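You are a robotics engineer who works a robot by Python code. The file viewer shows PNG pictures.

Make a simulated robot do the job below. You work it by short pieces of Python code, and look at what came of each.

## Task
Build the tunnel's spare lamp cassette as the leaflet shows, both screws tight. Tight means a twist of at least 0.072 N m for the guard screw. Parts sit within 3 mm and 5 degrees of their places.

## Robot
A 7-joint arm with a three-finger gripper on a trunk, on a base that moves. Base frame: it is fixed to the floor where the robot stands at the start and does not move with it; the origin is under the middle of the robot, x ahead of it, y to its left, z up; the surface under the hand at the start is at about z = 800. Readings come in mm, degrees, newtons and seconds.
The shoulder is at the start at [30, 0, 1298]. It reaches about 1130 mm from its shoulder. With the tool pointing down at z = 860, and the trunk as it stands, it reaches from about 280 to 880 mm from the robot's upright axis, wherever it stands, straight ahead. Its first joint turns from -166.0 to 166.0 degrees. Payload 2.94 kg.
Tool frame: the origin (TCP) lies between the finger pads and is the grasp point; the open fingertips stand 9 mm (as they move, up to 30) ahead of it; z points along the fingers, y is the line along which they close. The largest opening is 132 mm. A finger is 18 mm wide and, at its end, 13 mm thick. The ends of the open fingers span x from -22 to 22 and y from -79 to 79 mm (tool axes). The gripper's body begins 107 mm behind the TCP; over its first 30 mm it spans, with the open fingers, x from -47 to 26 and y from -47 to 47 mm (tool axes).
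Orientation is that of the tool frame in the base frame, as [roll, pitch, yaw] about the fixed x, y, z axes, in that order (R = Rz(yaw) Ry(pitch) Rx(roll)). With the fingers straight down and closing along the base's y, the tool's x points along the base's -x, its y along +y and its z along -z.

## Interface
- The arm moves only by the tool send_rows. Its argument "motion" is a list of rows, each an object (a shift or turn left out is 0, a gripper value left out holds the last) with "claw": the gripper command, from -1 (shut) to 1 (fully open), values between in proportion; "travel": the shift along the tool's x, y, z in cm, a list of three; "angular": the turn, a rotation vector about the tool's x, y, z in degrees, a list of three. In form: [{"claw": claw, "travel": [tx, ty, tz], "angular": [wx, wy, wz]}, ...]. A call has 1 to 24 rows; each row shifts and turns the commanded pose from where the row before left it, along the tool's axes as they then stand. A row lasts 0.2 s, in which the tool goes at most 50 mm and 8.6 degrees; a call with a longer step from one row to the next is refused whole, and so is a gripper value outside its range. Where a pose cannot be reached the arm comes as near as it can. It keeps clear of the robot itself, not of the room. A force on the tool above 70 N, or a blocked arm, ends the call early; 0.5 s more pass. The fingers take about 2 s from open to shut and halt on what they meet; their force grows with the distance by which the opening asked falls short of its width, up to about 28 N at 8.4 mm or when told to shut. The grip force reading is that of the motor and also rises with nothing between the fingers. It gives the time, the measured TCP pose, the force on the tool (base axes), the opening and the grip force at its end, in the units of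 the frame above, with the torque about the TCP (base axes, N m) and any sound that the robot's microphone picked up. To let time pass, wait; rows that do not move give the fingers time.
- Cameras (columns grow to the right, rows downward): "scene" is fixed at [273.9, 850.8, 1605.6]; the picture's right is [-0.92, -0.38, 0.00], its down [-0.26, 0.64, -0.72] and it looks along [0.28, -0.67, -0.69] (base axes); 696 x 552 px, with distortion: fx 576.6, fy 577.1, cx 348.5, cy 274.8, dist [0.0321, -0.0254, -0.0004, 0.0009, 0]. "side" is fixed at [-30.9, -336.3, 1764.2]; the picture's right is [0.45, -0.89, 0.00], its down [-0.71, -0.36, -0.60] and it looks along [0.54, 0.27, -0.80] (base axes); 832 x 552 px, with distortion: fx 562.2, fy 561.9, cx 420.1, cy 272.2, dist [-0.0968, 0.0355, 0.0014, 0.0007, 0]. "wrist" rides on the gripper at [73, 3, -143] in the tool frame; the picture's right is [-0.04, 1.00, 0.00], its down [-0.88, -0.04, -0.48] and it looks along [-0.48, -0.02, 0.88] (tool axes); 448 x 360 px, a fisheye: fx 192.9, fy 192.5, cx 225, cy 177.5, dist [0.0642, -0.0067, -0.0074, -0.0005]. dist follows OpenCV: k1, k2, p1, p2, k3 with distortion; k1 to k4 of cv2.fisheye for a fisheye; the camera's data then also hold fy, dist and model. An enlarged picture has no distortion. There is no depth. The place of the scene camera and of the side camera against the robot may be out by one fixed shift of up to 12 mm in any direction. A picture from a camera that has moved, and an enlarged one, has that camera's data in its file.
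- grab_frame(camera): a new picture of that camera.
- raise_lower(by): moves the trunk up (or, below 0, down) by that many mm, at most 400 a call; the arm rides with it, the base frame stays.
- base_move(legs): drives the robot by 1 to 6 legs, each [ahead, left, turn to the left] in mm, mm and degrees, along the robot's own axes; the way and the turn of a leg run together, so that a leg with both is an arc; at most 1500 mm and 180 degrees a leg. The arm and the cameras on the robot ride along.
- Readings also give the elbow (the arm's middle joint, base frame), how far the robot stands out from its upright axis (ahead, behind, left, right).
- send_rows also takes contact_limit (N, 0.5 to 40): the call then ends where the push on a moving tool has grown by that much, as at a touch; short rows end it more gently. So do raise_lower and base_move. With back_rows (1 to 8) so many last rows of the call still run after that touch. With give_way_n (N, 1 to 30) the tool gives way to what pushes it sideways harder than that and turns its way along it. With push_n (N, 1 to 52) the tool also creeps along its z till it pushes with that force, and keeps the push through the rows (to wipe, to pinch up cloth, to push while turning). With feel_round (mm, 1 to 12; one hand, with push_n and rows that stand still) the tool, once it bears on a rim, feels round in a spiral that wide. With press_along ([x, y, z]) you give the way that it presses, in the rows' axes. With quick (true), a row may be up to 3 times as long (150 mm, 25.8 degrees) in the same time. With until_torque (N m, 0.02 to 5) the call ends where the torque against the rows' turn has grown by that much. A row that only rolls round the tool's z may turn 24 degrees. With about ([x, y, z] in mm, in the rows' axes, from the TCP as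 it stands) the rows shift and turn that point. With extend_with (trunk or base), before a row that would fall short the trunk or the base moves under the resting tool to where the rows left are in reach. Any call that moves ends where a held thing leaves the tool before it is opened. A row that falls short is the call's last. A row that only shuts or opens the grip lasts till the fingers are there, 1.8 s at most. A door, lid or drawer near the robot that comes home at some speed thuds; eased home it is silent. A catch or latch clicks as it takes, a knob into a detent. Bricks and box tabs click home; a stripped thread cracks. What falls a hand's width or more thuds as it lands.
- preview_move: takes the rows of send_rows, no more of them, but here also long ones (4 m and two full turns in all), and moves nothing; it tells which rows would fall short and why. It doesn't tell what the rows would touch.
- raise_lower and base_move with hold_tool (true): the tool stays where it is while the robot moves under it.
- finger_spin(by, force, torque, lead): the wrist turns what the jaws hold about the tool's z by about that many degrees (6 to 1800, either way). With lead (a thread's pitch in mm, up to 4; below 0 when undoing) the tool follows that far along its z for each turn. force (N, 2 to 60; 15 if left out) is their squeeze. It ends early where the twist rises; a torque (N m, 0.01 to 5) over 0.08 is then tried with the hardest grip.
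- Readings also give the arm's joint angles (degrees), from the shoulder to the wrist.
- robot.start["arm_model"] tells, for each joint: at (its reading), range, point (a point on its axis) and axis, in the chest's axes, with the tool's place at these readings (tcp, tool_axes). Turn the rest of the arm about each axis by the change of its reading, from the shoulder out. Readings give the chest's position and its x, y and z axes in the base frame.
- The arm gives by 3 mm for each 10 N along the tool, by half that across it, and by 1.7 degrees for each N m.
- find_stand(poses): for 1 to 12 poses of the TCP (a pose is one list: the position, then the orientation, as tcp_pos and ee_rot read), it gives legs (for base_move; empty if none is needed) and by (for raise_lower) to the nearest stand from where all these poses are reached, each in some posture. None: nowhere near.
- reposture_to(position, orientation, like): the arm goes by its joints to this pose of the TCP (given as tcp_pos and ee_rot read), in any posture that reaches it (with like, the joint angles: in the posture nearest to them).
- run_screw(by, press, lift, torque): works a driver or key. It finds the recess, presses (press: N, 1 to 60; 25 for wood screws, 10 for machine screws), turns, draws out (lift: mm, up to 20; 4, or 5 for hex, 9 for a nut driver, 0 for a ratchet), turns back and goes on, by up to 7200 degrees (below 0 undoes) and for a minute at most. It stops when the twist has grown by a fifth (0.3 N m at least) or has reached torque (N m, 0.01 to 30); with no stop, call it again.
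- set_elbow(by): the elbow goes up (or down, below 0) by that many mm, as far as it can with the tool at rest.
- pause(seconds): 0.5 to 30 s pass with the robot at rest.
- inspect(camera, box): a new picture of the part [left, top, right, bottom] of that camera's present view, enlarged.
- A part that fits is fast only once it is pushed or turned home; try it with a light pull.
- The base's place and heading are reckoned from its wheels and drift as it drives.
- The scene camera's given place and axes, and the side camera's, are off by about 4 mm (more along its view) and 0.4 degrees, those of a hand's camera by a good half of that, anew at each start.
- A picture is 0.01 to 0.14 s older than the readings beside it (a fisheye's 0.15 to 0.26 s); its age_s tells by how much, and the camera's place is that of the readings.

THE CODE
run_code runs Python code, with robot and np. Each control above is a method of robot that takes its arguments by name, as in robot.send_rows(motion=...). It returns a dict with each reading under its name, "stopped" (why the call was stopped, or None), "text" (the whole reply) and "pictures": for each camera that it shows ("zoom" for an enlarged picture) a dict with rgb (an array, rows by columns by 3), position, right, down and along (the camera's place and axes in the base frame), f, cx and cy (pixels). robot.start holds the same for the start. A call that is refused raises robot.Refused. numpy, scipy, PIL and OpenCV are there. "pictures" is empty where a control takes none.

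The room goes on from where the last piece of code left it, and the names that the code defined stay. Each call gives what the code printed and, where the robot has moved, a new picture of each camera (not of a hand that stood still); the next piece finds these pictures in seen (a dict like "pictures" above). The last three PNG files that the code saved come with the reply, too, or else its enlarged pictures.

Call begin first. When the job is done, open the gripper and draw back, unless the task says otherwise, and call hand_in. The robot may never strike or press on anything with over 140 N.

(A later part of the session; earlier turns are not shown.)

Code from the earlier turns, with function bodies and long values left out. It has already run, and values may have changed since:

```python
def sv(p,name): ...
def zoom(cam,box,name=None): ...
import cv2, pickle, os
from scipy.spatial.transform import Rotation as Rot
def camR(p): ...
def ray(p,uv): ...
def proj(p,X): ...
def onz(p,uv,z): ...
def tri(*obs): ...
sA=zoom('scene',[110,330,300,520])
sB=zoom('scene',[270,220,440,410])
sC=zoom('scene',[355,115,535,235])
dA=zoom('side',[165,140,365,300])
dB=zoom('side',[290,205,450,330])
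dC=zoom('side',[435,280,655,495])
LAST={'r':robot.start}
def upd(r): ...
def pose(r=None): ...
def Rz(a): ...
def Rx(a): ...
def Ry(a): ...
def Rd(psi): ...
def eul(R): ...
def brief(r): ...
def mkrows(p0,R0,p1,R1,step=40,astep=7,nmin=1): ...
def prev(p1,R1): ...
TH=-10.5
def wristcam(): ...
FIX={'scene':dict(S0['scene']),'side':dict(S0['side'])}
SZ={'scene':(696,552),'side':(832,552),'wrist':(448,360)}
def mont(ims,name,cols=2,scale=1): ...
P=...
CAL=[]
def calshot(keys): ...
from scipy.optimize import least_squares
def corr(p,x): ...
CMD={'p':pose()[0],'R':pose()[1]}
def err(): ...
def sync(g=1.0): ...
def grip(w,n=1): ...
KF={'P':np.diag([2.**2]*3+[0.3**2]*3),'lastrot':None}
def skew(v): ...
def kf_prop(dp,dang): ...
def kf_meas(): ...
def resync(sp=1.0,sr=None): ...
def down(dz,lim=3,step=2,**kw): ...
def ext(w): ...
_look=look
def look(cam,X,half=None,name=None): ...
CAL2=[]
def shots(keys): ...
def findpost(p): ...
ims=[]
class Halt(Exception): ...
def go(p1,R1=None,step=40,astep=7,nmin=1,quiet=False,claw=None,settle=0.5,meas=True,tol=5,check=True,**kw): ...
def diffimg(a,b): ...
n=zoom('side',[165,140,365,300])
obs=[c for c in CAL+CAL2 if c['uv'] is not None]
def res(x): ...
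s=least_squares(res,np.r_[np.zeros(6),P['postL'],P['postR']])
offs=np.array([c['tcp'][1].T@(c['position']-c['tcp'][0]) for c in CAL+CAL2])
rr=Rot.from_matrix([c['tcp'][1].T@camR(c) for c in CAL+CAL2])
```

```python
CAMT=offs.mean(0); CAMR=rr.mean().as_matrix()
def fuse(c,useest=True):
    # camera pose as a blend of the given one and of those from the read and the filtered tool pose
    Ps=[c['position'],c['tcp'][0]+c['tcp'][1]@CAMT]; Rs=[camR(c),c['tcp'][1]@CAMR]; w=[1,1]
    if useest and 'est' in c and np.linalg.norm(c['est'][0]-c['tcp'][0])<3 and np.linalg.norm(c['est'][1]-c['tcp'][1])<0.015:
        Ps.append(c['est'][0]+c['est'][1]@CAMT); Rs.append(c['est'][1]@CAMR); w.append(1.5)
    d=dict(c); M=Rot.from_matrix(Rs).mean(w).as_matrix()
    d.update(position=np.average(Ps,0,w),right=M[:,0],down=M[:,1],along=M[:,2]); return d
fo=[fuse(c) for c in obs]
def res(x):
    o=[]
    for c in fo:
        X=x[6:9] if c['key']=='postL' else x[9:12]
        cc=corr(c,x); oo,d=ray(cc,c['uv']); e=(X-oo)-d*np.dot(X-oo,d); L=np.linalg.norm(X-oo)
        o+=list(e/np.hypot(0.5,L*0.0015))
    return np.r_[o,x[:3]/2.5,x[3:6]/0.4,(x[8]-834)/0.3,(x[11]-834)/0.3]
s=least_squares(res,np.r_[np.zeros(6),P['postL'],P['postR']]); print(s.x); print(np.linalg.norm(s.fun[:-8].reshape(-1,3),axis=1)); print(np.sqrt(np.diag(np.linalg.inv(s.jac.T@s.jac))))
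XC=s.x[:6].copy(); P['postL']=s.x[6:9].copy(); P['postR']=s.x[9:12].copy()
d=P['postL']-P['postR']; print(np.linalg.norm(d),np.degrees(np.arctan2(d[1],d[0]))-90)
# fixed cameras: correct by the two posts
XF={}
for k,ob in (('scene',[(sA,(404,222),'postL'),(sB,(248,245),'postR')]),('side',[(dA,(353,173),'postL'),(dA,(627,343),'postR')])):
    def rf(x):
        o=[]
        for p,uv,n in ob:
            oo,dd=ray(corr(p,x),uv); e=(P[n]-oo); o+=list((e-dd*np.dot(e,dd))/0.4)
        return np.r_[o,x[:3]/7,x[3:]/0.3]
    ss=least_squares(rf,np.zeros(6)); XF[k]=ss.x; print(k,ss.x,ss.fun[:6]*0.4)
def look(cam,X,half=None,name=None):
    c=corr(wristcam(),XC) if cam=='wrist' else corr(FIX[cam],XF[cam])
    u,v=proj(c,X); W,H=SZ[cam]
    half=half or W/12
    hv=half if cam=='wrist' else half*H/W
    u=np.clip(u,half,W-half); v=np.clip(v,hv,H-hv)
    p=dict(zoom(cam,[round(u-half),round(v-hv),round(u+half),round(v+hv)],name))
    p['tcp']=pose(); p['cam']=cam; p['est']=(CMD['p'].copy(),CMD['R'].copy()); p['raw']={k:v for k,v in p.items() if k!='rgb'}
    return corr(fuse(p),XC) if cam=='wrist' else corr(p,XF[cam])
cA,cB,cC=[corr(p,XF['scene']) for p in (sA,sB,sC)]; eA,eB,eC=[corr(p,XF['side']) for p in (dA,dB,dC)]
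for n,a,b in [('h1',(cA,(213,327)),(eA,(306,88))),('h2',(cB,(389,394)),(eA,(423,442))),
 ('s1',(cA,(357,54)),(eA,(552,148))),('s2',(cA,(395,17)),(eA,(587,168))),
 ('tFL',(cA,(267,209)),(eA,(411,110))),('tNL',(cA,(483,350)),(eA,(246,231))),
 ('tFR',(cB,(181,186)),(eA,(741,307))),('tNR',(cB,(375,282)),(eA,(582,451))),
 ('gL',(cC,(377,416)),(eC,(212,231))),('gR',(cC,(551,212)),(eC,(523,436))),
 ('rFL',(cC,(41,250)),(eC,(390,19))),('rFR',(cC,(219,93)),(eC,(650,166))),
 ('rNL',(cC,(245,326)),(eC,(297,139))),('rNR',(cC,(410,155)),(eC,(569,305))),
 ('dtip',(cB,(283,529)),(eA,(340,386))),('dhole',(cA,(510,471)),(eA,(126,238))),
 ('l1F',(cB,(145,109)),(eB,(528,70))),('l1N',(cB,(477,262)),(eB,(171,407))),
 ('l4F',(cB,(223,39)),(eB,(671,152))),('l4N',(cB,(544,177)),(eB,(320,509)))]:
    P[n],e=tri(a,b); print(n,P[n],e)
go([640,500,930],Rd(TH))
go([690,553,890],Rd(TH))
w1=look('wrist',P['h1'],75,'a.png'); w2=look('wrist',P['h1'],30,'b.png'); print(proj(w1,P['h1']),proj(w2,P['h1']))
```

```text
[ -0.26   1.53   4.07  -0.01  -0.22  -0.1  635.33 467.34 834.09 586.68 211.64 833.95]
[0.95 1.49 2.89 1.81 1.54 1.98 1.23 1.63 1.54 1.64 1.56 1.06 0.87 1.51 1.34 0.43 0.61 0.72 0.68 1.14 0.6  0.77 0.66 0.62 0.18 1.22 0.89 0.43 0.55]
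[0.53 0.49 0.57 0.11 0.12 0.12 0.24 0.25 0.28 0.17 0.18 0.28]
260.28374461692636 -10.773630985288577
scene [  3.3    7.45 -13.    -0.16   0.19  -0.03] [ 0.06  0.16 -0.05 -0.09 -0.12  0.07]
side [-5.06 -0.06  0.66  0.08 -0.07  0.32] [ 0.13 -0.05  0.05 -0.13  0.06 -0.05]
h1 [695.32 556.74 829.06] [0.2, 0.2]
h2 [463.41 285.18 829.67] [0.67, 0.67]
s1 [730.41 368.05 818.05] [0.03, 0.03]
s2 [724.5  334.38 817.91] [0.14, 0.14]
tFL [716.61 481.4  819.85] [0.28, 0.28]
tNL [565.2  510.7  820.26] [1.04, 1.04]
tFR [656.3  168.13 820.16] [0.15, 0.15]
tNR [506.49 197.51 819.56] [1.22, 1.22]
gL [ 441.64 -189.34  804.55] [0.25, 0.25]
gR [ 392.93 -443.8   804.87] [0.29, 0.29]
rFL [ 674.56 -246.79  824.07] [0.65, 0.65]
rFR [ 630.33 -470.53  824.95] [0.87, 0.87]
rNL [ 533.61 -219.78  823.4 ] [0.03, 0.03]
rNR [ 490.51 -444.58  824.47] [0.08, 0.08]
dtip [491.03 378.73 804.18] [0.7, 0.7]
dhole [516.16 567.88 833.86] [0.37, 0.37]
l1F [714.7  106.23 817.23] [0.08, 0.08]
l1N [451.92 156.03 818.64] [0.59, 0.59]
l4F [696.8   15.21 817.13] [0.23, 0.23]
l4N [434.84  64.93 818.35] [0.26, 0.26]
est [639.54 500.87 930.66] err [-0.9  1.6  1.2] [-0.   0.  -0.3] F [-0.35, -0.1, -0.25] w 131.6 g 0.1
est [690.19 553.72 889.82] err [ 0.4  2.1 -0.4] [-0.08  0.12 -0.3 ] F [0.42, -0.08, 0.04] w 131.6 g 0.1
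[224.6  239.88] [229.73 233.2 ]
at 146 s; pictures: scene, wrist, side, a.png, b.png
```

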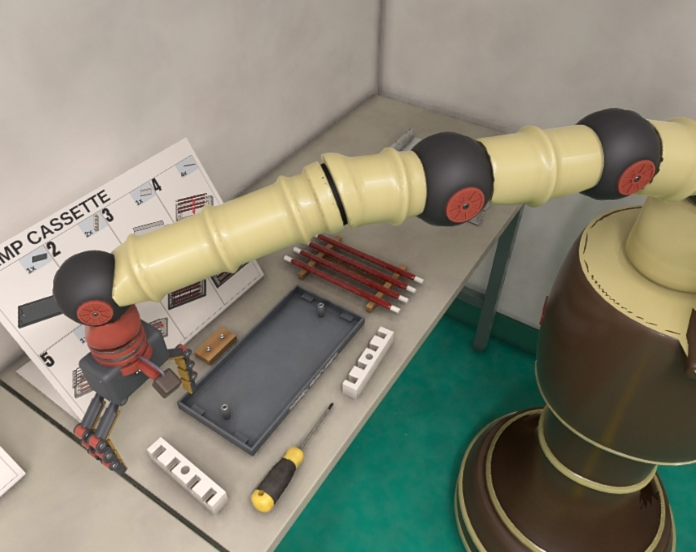

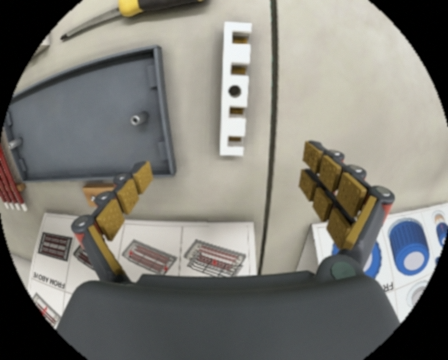

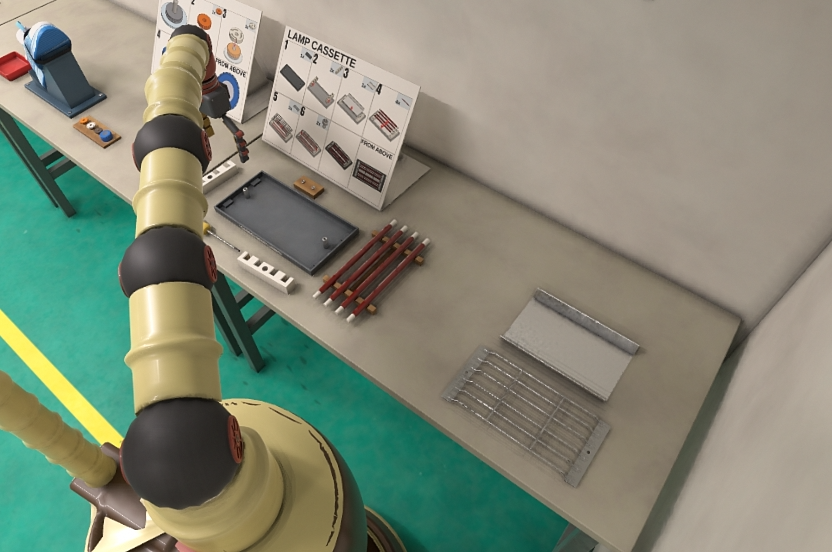

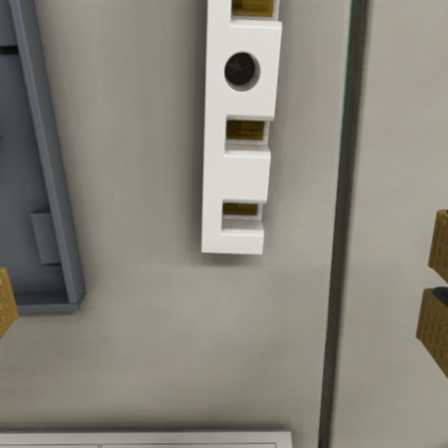

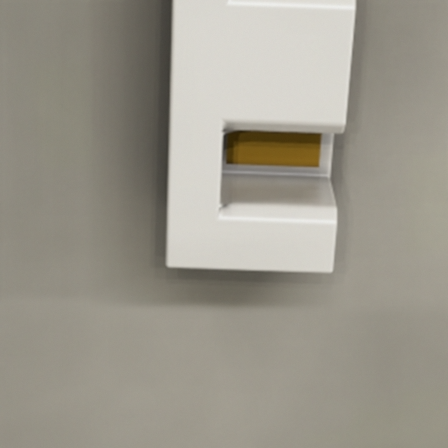

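```python
X=onz(w1,(242,71),829.3); print(X)
P['h1']=X
go([X[0]+10,X[1],890],Rd(TH))
w1=look('wrist',P['h1'],75); w2=look('wrist',P['h1'],30); s_=look('scene',P['h1'],70)
mont([w1,w2],'a.png',2,1.5); sv(s_,'b.png'); print(proj(w1,P['h1']),proj(w2,P['h1']),proj(s_,P['h1']))
```

```text
[634.13 576.83 829.3 ]
est [643.82 576.75 890.24] err [-0.93 -0.23  0.9 ] [-0.04 -0.2   0.3 ] F [0.07, -0.02, -0.25] w 131.6 g 0.0
[225.   244.94] [225.11 233.  ] [345.55 275.08]
at 148 s; pictures: scene, wrist, side, a.png, b.png
```

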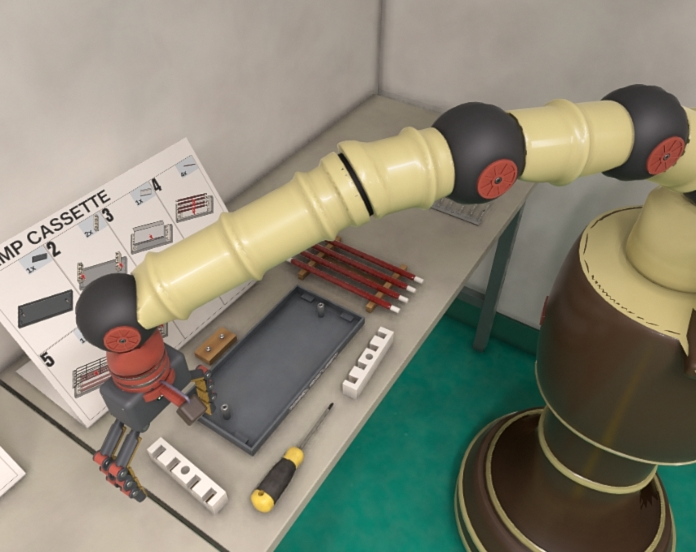

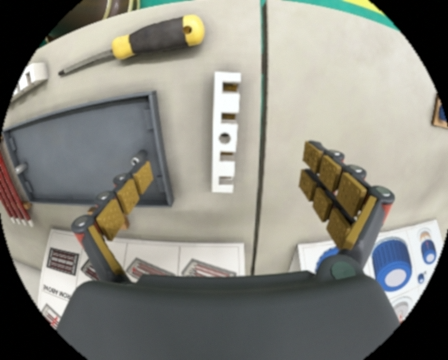

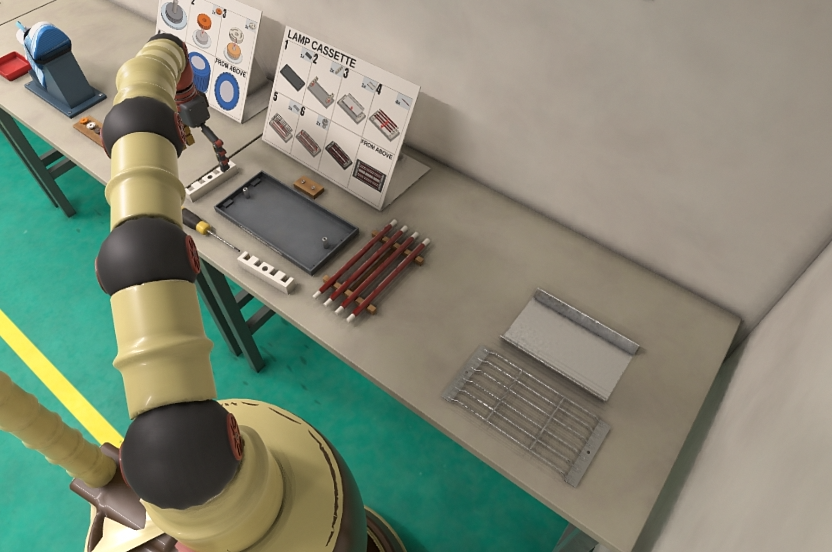

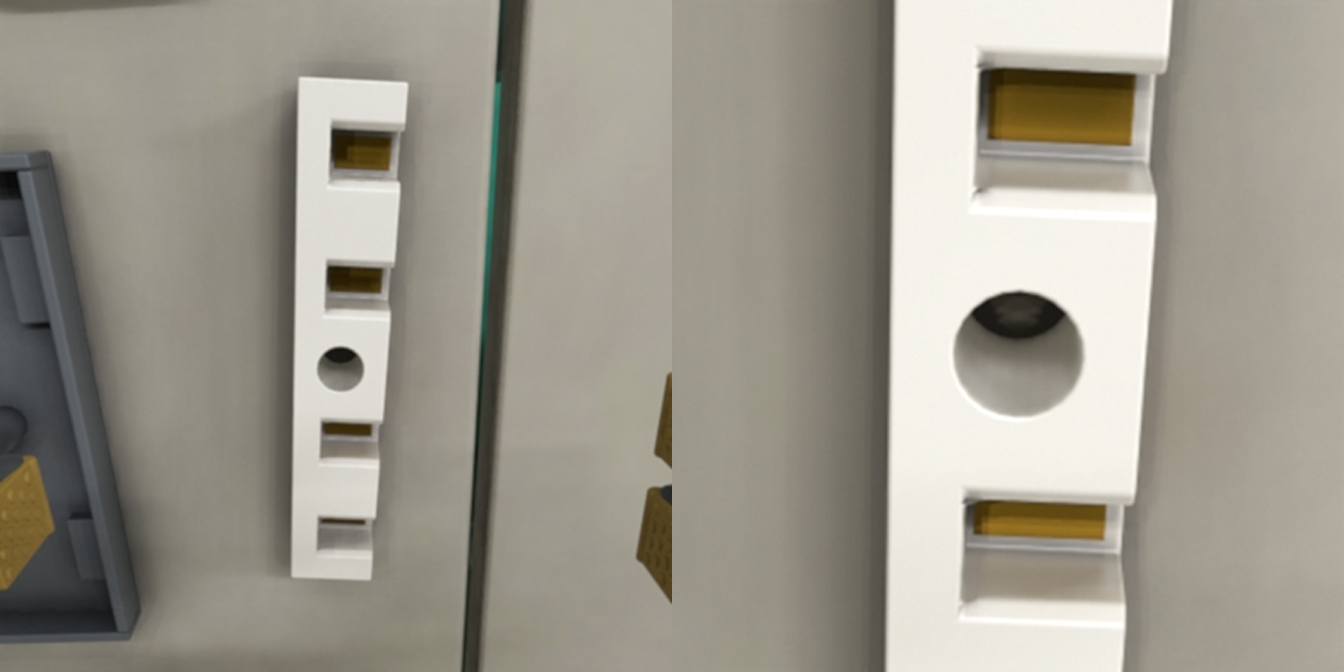

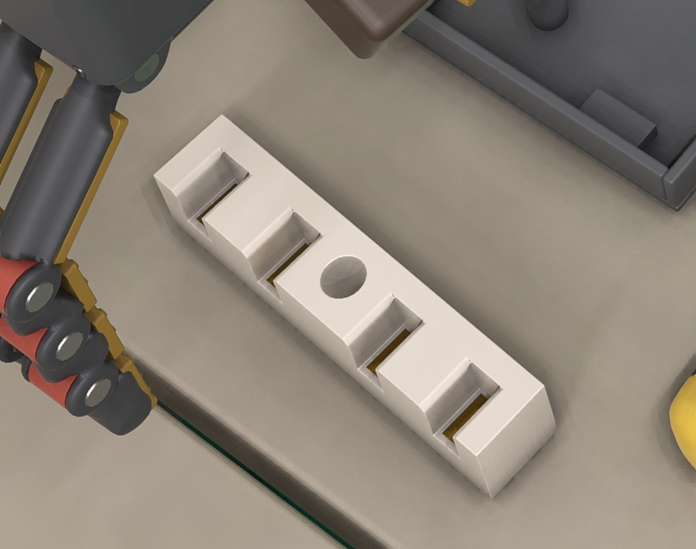

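```python
Xh,e=tri((w2,((1019-672)/1.5,354/1.5)),(s_,(343.5,277))); print(Xh,e)
for n,a,b in [('nearback',(299,77),(543,385)),('nearfront',(408,83),(476,457)),('farback',(291,577),(222,115)),('farfront',(371,580),(154,176))]:
    print(n,*tri((w1,np.array(a)/1.5),(s_,b)), onz(w1,np.array(a)/1.5,Xh[2]))
C=np.array([onz(w1,np.array(a)/1.5,Xh[2]) for a in [(299,77),(408,83),(291,577),(371,580)]])
ax=(C[2]+C[3]-C[0]-C[1])/2; L=np.linalg.norm(ax); ax/=L; ay=np.cross([0,0,1],ax); print(L,np.degrees(np.arctan2(ax[1],ax[0])),C.mean(0))
loc=lambda X:np.array([(X-Xh)@ax,(X-Xh)@ay,X[2]])
print([loc(c) for c in C])
for a in [(331,121),(330,183),(327,261),(325,315),(321,420),(320,461),(318,516),(317,553)]: print(loc(onz(w1,np.array(a)/1.5,Xh[2])))
for a in [(953,354),(1085,354),(976,47),(970,212),(963,487),(958,619),(1135,498),(1124,624)]: print('w2',loc(onz(w2,(np.array(a)-[672,0])/1.5,Xh[2])))
X,e=tri((w2,((1150-672)/1.5,160/1.5)),(s_,(380,388))); print('notch floor',loc(X),e)
```

```text
[634.71 577.51 828.93] [0.21, 0.21]
nearback [564.36 583.42 828.37] [0.13, 0.13] [564.46 583.55 828.93]
nearfront [571.13 608.17 827.46] [0.2, 0.2] [571.3  608.2  828.93]
farback [699.4  546.31 827.31] [0.14, 0.14] [698.56 546.63 828.93]
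farfront [705.09 571.7  829.04] [0.17, 0.17] [705.36 571.64 828.93]
139.0217116754933 -15.32416616758914 [634.92 577.5  828.93]
[array([-69.35, -12.74, 828.93]), array([-69.27,  12.84, 828.93]), array([ 69.74, -12.91, 828.93]), array([ 69.68,  13.01, 828.93])]
[-60.62  -4.92 828.93]
[-47.05  -4.65 828.93]
[-28.49  -4.74 828.93]
[-14.56  -4.79 828.93]
[ 15.48  -4.92 828.93]
[ 28.4   -4.81 828.93]
[ 46.96  -4.85 828.93]
[ 60.3   -4.77 828.93]
w2 [  0.46  -6.52 828.93]
w2 [ -0.15   6.81 828.93]
w2 [-29.25  -5.21 828.93]
w2 [-13.84  -5.27 828.93]
w2 [ 14.63  -5.06 828.93]
w2 [ 29.73  -5.13 828.93]
w2 [ 15.03  12.96 828.93]
w2 [ 29.49  12.81 828.93]
notch floor [-15.39  11.6  797.29] [3.37, 3.37]
at 148 s; pictures: none, as the robot has not moved
```

```python
P['h1']=np.array([634.8,577.5,828.5]); psi1=-15.3
grip(48)
go([634.8,577.5,868],Rd(psi1))
go([634.8,577.5,848.5],step=5,contact_limit=4)
w2=look('wrist',P['h1'],45); s_=look('scene',P['h1'],70)
r=grip(21); r=upd(robot.pause(seconds=0.5)); brief(r)
w3=look('wrist',P['h1'],45)
mont([w2,w3],'a.png',2,1.5); sv(s_,'b.png')
```

```text
t 150.8 p [644.1, 575.6, 891.3] rot [180.0, 0.0, 169.8] F [-0.1, -1.2, 0.3] T [0.01, 0.03, -0.01] w 48.0 g 0.0 stop None
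    mean force: [0.05, 0.02, 0.04] | joints allow a turn about the tool's z of: [110.0, -220.0]
est [634.89 577.06 868.41] err [ 0.4 -2.   1.8] [ 0.03  0.1  -0.1 ] F [-0.06, 0.33, 0.04] w 48.0 g 0.1
est [634.59 577.28 848.66] err [-1.  -1.1  0.9] [-0.07  0.1   0.02] F [-0.1, 0.33, -0.18] w 48.0 g 0.1
t 155.2 p [634.2, 577.3, 849.9] rot [-179.9, 0.1, 164.7] F [-0.8, 0.1, 1.1] T [0.04, 0.06, -0.02] w 25.9 g 16.4 stop None
    mean force: [-0.03, -0.26, 0.23] | joints allow a turn about the tool's z of: [110.0, -230.0]
t 155.8 p [634.2, 577.2, 849.9] rot [-179.9, 0.0, 164.7] F [-0.9, 0.1, 1.4] T [0.07, -0.04, 0.01] w 25.9 g 17.1 stop None
    mean force: [-0.7, 0.45, 1.08]
at 156 s; pictures: scene, wrist, side, a.png, b.png
```

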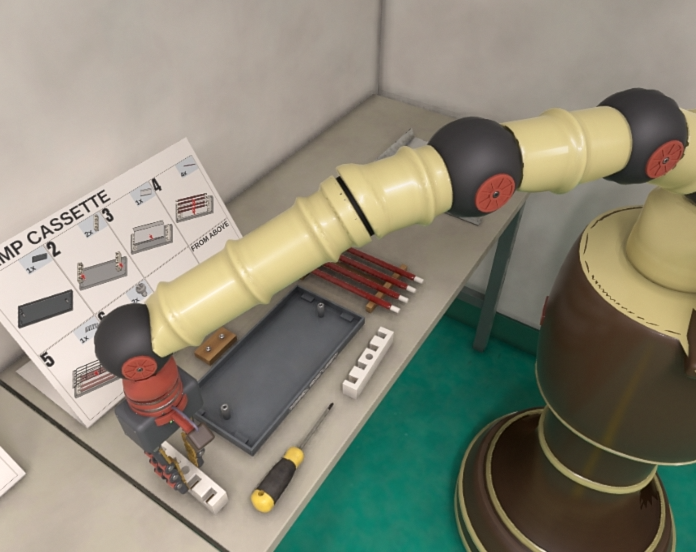

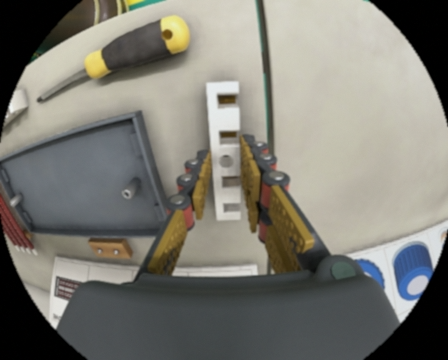

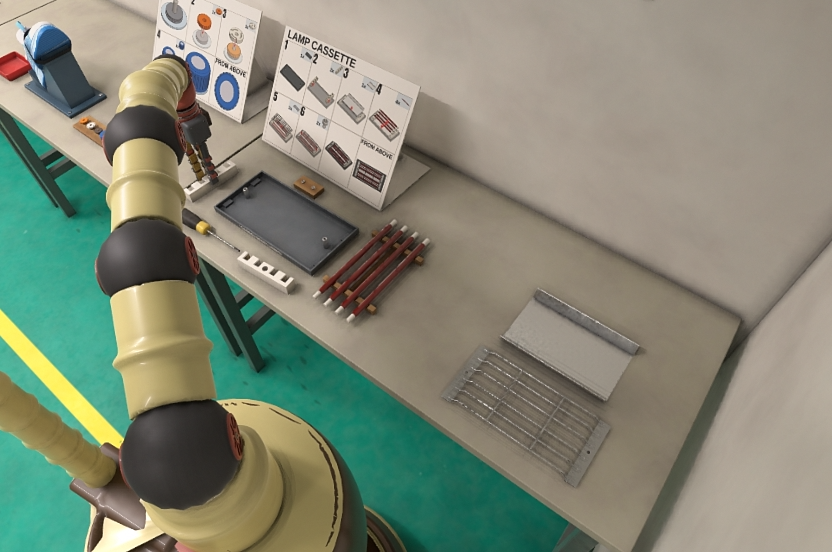

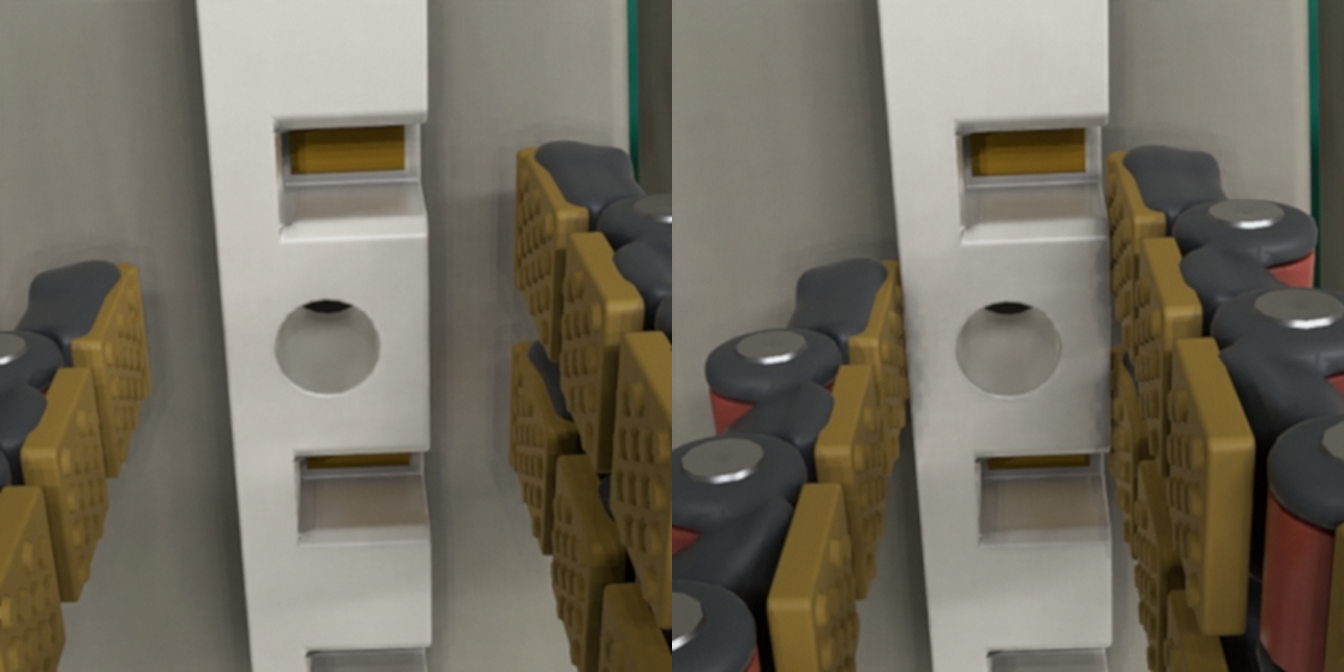

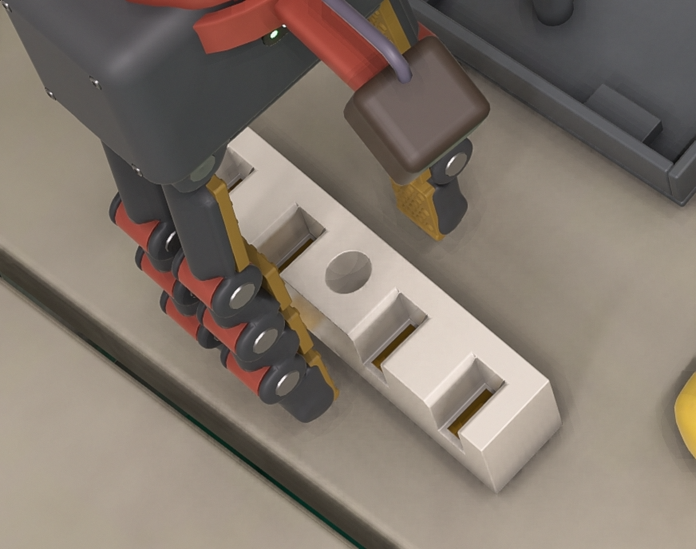

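```python
def toolcam(p):
    d=dict(p); d.update(position=CAMT,right=CAMR[:,0],down=CAMR[:,1],along=CAMR[:,2]); return corr(d,XC)
def intool(p,uv,z): return onz(toolcam(p),uv,z)
print('hole in tool',intool(w3,((1008.5-672)/1.5,349/1.5),20.6))
go(CMD['p']+[0,0,8],step=2)
go(CMD['p']+[0,0,50],step=12)
TH=-10.75
go([P['postR'][0],P['postR'][1],905],Rd(TH),step=25)
go([P['postR'][0],P['postR'][1],890],Rd(TH),step=10)
w3=look('wrist',CMD['p']+[0,0,-21],45); w4=look('wrist',CMD['p']+[0,0,-21],110); s_=look('scene',P['postR']+[0,0,15],70); d_=look('side',P['postR']+[0,0,15],70)
mont([w3,w4],'a.png',2,1.5); sv(s_,'b.png'); sv(d_,'c.png')
```

```text
hole in tool [-0.95  0.38 20.6 ]
est [634.35 577.42 856.73] err [-1.49  0.92  0.44] [-0.09 -0.02  0.01] F [-0.2, 0.13, -2.1] w 25.9 g 16.4
est [634.26 577.23 906.78] err [-0.65 -1.32  0.37] [-0.08 -0.02  0.01] F [0.41, 0.22, -1.79] w 25.9 g 16.7
est [586.77 211.86 905.05] err [0.02 0.46 0.1 ] [0.02 0.1  0.25] F [-0.02, -0.26, -1.69] w 25.9 g 16.7
est [586.54 211.7  890.14] err [-0.38  0.16  0.4 ] [0.02 0.1  0.25] F [0.39, -0.18, -1.65] w 25.9 g 16.8
at 165 s; pictures: scene, wrist, side, a.png, b.png, c.png
```

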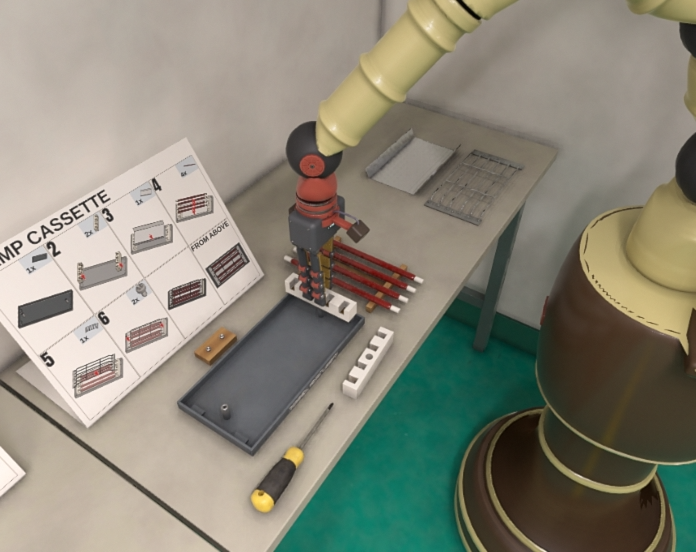

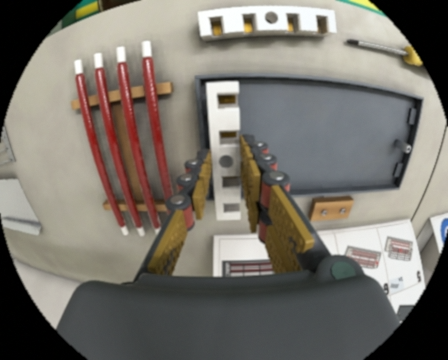

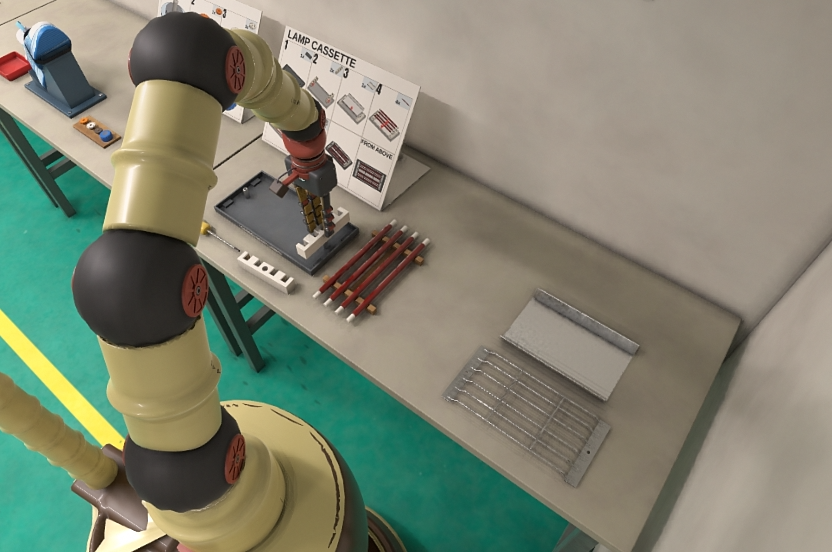

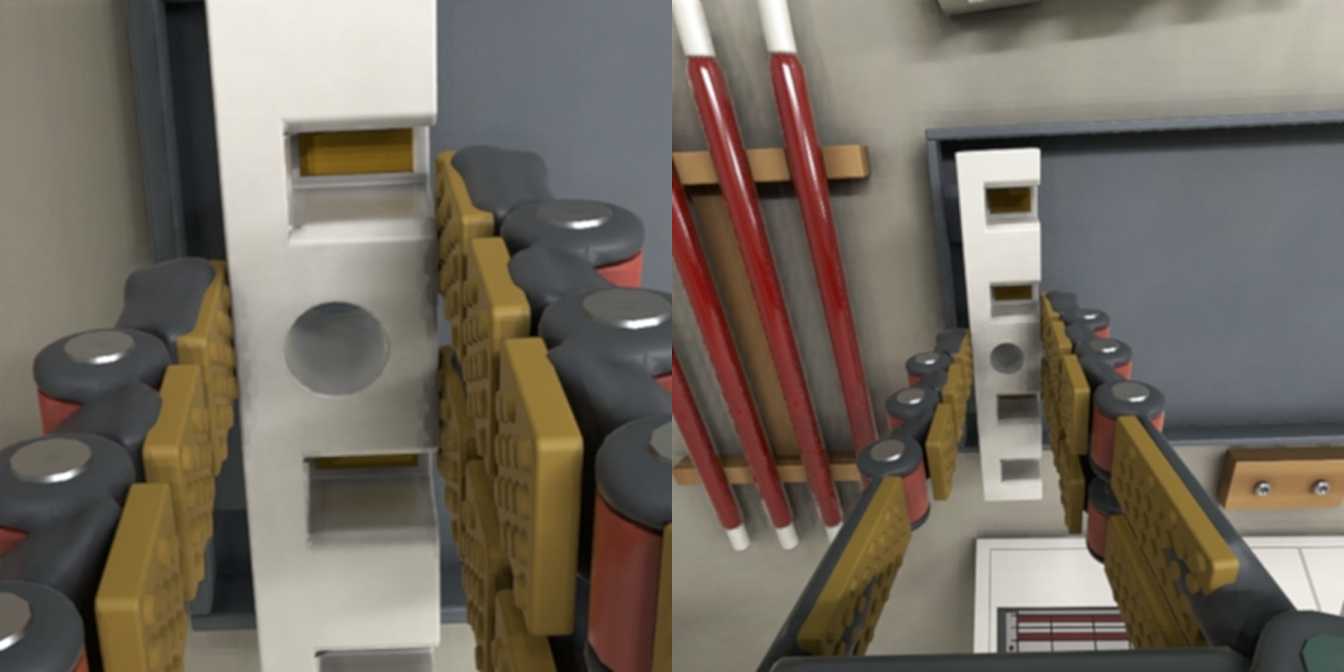

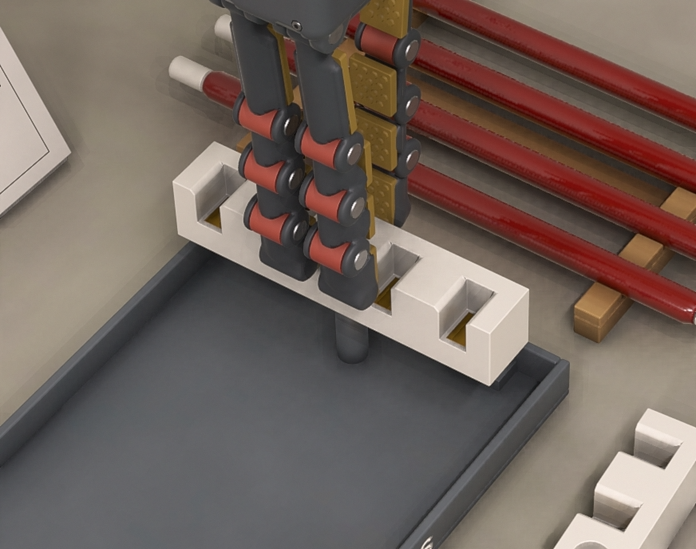

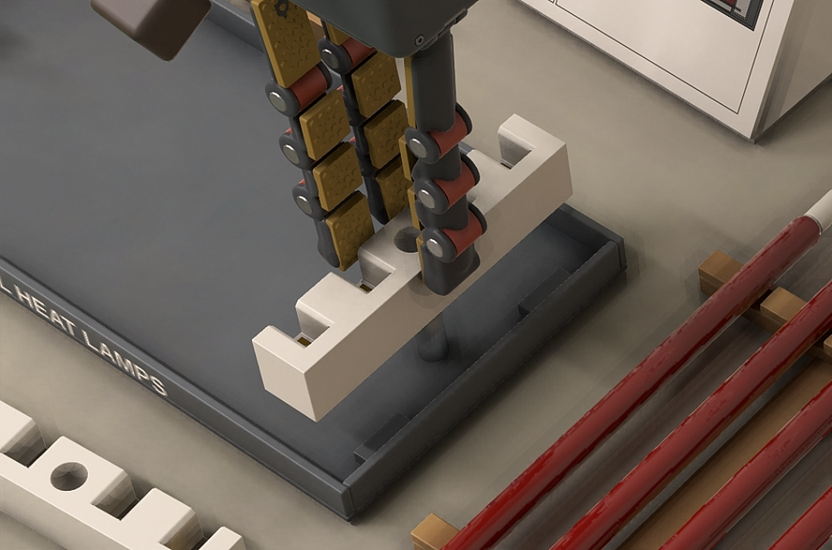

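```python
Cs=[]
for a,b in [((489,334),(252,340)),((529,289),(304,366)),((173,181),(515,114)),((215,141),(566,145))]:
    X,e=tri((s_,a),(d_,b)); Cs.append(X); print(X,e)
Cs=np.array(Cs); ax=Cs[2]+Cs[3]-Cs[0]-Cs[1]; print(Cs.mean(0),Cs.mean(0)-P['postR'],np.degrees(np.arctan2(ax[1],ax[0])),np.linalg.norm(ax)/2)
print(tri((s_,(528,344)),(d_,(316,422))))
print('by tool',CMD['p']+CMD['R']@intool(w3,(336.5/1.5,348.5/1.5),20.6)-P['postR'])
```

```text
[521.07 236.86 868.77] [0.38, 0.38]
[516.71 212.39 870.62] [1.52, 1.52]
[657.73 210.79 868.35] [0.07, 0.07]
[652.8  185.59 868.18] [0.24, 0.24]
[587.08 211.41 868.98] [ 0.4  -0.24 35.03] -10.96986574139801 138.9229919885623
(array([516.07, 212.27, 840.91]), [0.67, 0.67])
by tool [ 0.81  0.27 35.6 ]
at 165 s; pictures: none, as the robot has not moved
```

```python
go(CMD['p']+[-0.5,0,-3],step=2)
r=down(40,4,1.7); r=upd(robot.pause(seconds=0.5)); brief(r)
w3=look('wrist',CMD['p']+[0,0,-21],45); s_=look('scene',P['postR'],70); d_=look('side',P['postR'],70)
mont([w3],'a.png',1,1.5); sv(s_,'b.png'); sv(d_,'c.png')
```

```text
est [585.95 211.9  886.97] err [-0.34  0.8  -0.64] [0.02 0.1  0.25] F [0.08, -0.42, -1.92] w 25.9 g 17.0
t 170.2 p [586.2, 211.0, 863.8] rot [-180.0, -0.2, 169.5] F [-2.3, 1.8, -2.5] T [0.03, 0.09, 0.03] w 25.9 g 16.7 stop stopped in row 15: the force on the tool changed by as much as was asked; the commanded pose now lies on the row's line, as far along as the tool got
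    joints allow a turn about the tool's z of: [140.0, -200.0] | stopped in row 15: the force on the tool changed by as much as was asked; the commanded pose now lies on the row's line, as far along as the tool got
t 170.7 p [586.2, 211.0, 864.0] rot [-180.0, -0.4, 169.4] F [-2.2, 0.3, -2.8] T [0.05, 0.06, -0.01] w 25.9 g 16.7 stop None
    mean force: [-2.43, 1.25, -2.98]
at 171 s; pictures: scene, wrist, side, a.png, b.png, c.png
```

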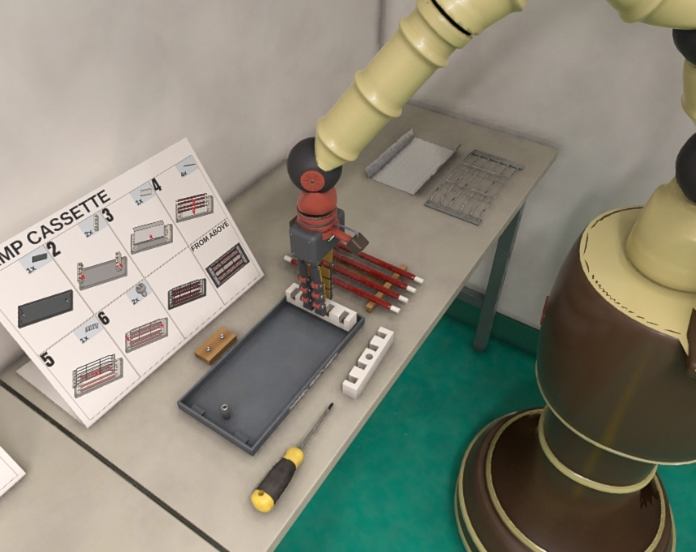

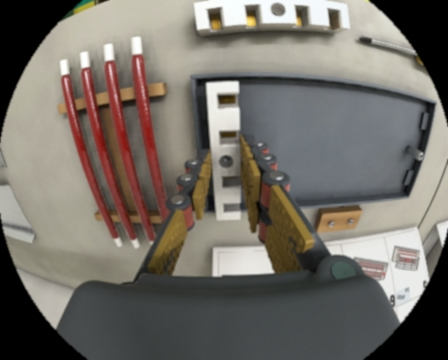

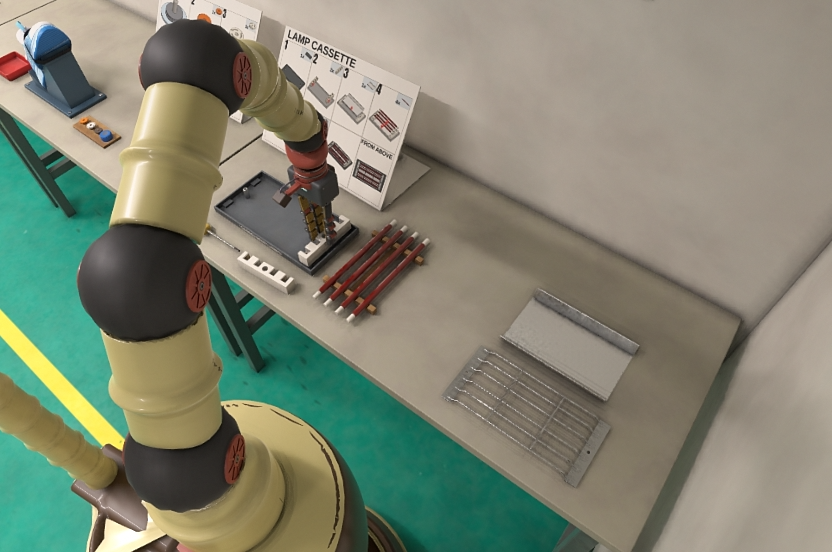

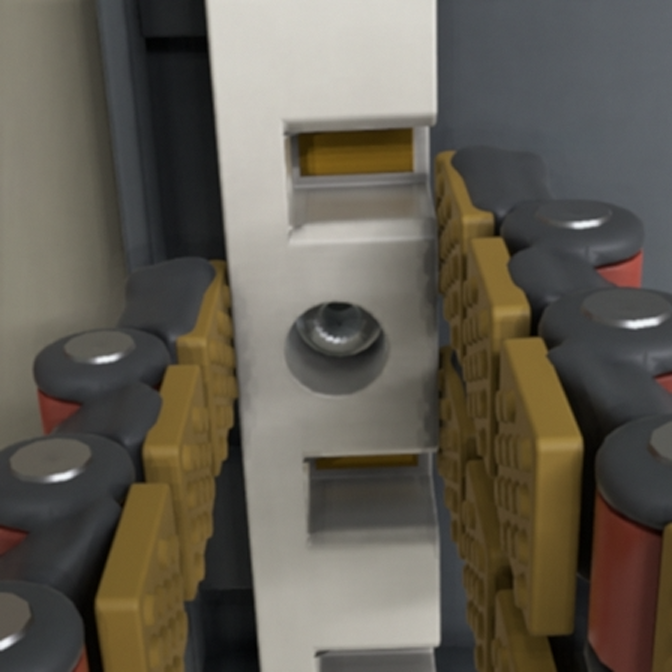

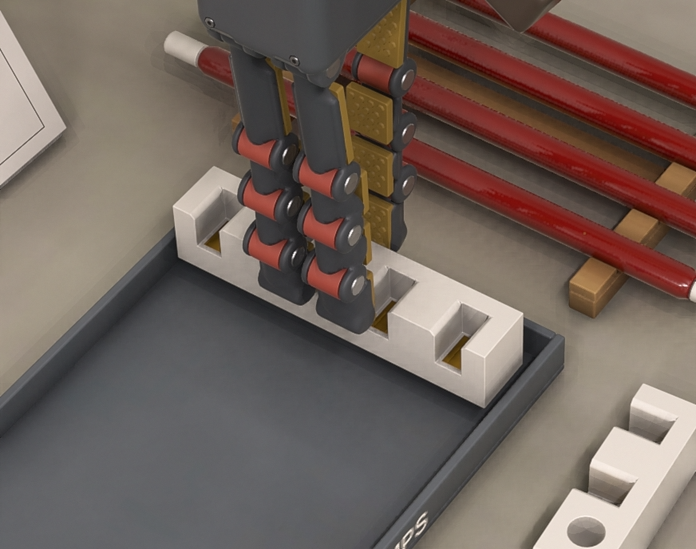

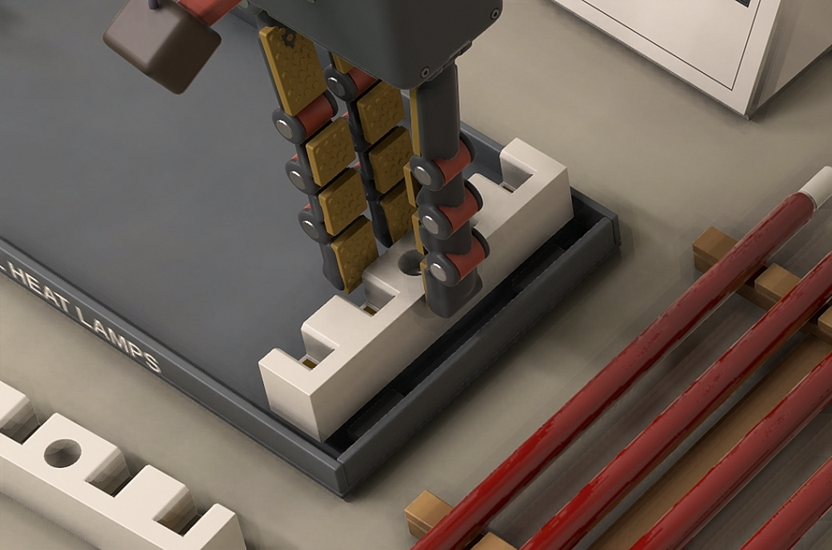

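```python
go(CMD['p']+[-0.7,0.4,0])
r=down(16,5,1.2); r=upd(robot.pause(seconds=0.5)); brief(r)
w3=look('wrist',CMD['p']+[0,0,-21],45); s_=look('scene',P['postR'],70); d_=look('side',P['postR'],70)
mont([w3],'a.png',1,1.5); sv(s_,'b.png'); sv(d_,'c.png')
```

```text
est [585.93 211.46 863.74] err [ 0.7  0.1 -0.1] [0.05 0.29 0.16] F [-1.14, 0.05, -1.49] w 25.9 g 16.8
t 174.4 p [585.2, 211.7, 855.0] rot [-180.0, 0.0, 169.4] F [0.5, 0.3, -1.4] T [-0.06, -0.11, -0.03] w 25.9 g 16.2 stop stopped in row 12: the force on the tool changed by as much as was asked; the commanded pose now lies on the row's line, as far along as the tool got
    joints allow a turn about the tool's z of: [140.0, -200.0] | stopped in row 12: the force on the tool changed by as much as was asked; the commanded pose now lies on the row's line, as far along as the tool got
t 174.9 p [585.1, 211.6, 855.0] rot [-180.0, 0.0, 169.4] F [-0.2, 0.6, -0.5] T [0.01, 0.09, 0.0] w 25.9 g 16.8 stop None
    mean force: [0.19, 0.17, -0.26]
at 175 s; pictures: scene, wrist, side, a.png, b.png, c.png
```

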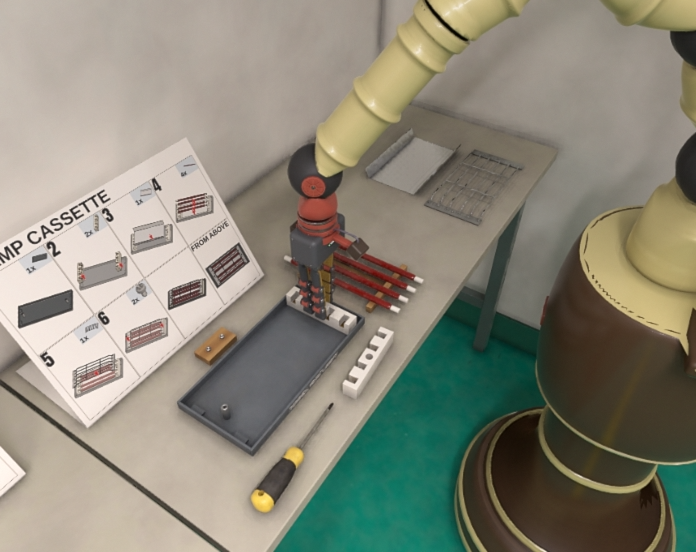

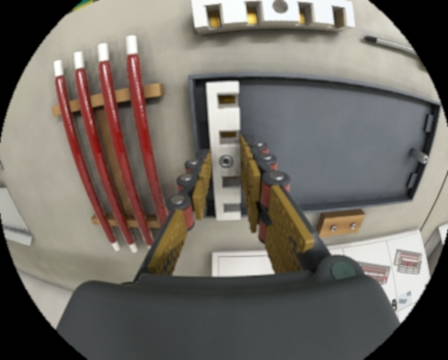

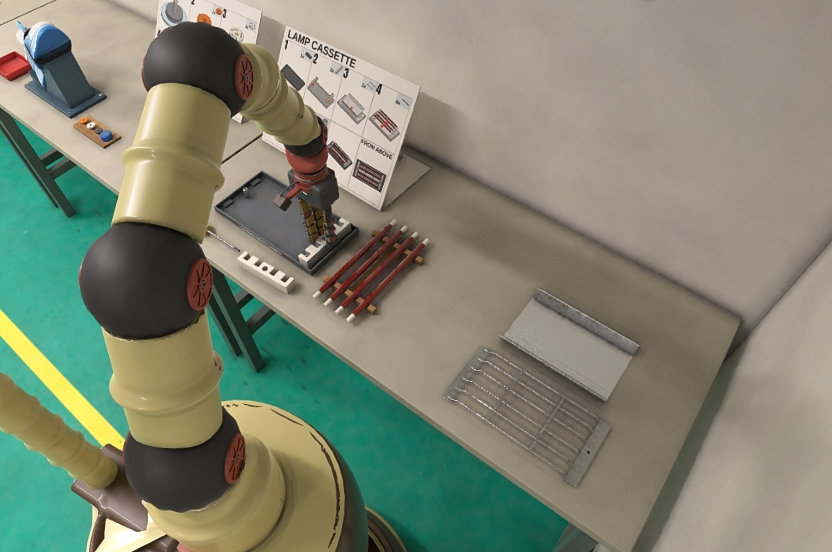

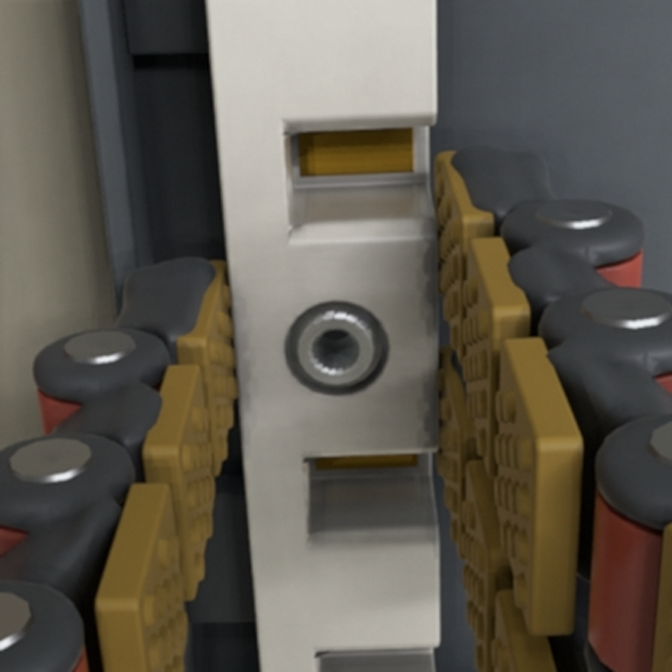

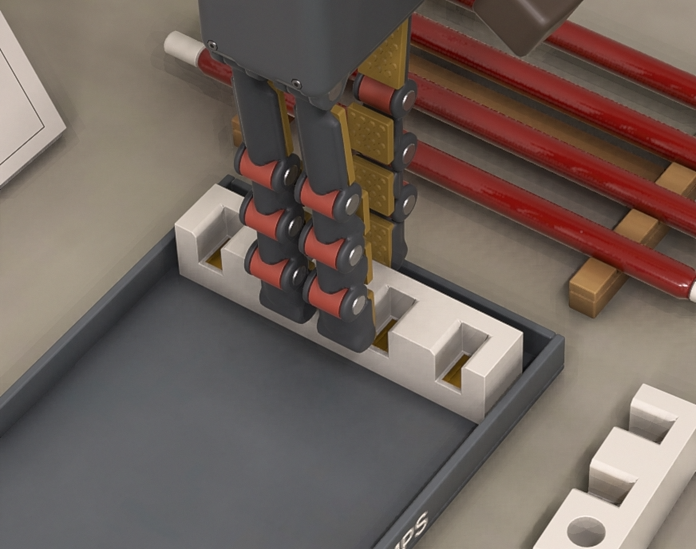

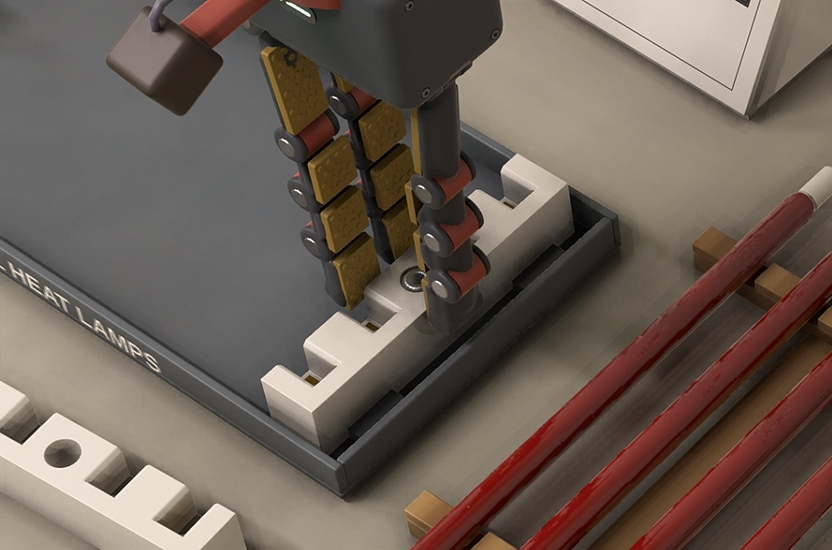

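```python
grip(36)
go(CMD['p']+[0,0,45],step=10)
go([463.4,295,890],Rd(TH+85),claw=48/66-1)
w1=look('wrist',P['h2'],75); w2=look('wrist',P['h2'],30); s_=look('scene',P['h2'],70); d_=look('side',P['h2'],70)
mont([w1,w2],'a.png',2,1.5); sv(s_,'b.png'); sv(d_,'c.png'); print(proj(w1,P['h2']),proj(w2,P['h2']),proj(s_,P['h2']))
```

```text
t 175.8 p [585.2, 212.2, 855.2] rot [-179.9, 0.0, 169.4] F [0.2, 0.8, 0.0] T [0.03, 0.02, 0.0] w 35.3 g 0.1 stop None
    mean force: [-0.09, -0.26, -0.09] | joints allow a turn about the tool's z of: [140.0, -200.0]
est [585.81 212.07 899.27] err [ 1.   0.6 -1.2] [-0.01 -0.04  0.14] F [-0.22, 0.21, 0.11] w 36.2 g 0.1
est [463.02 294.86 891.04] err [-0.8 -0.3  2.1] [-0.07  0.12 -0.05] F [0.16, -0.13, -0.06] w 48.1 g 0.0
[227.94 244.92] [229.84 231.56] [347.34 272.53]
at 181 s; pictures: scene, wrist, side, a.png, b.png, c.png
```

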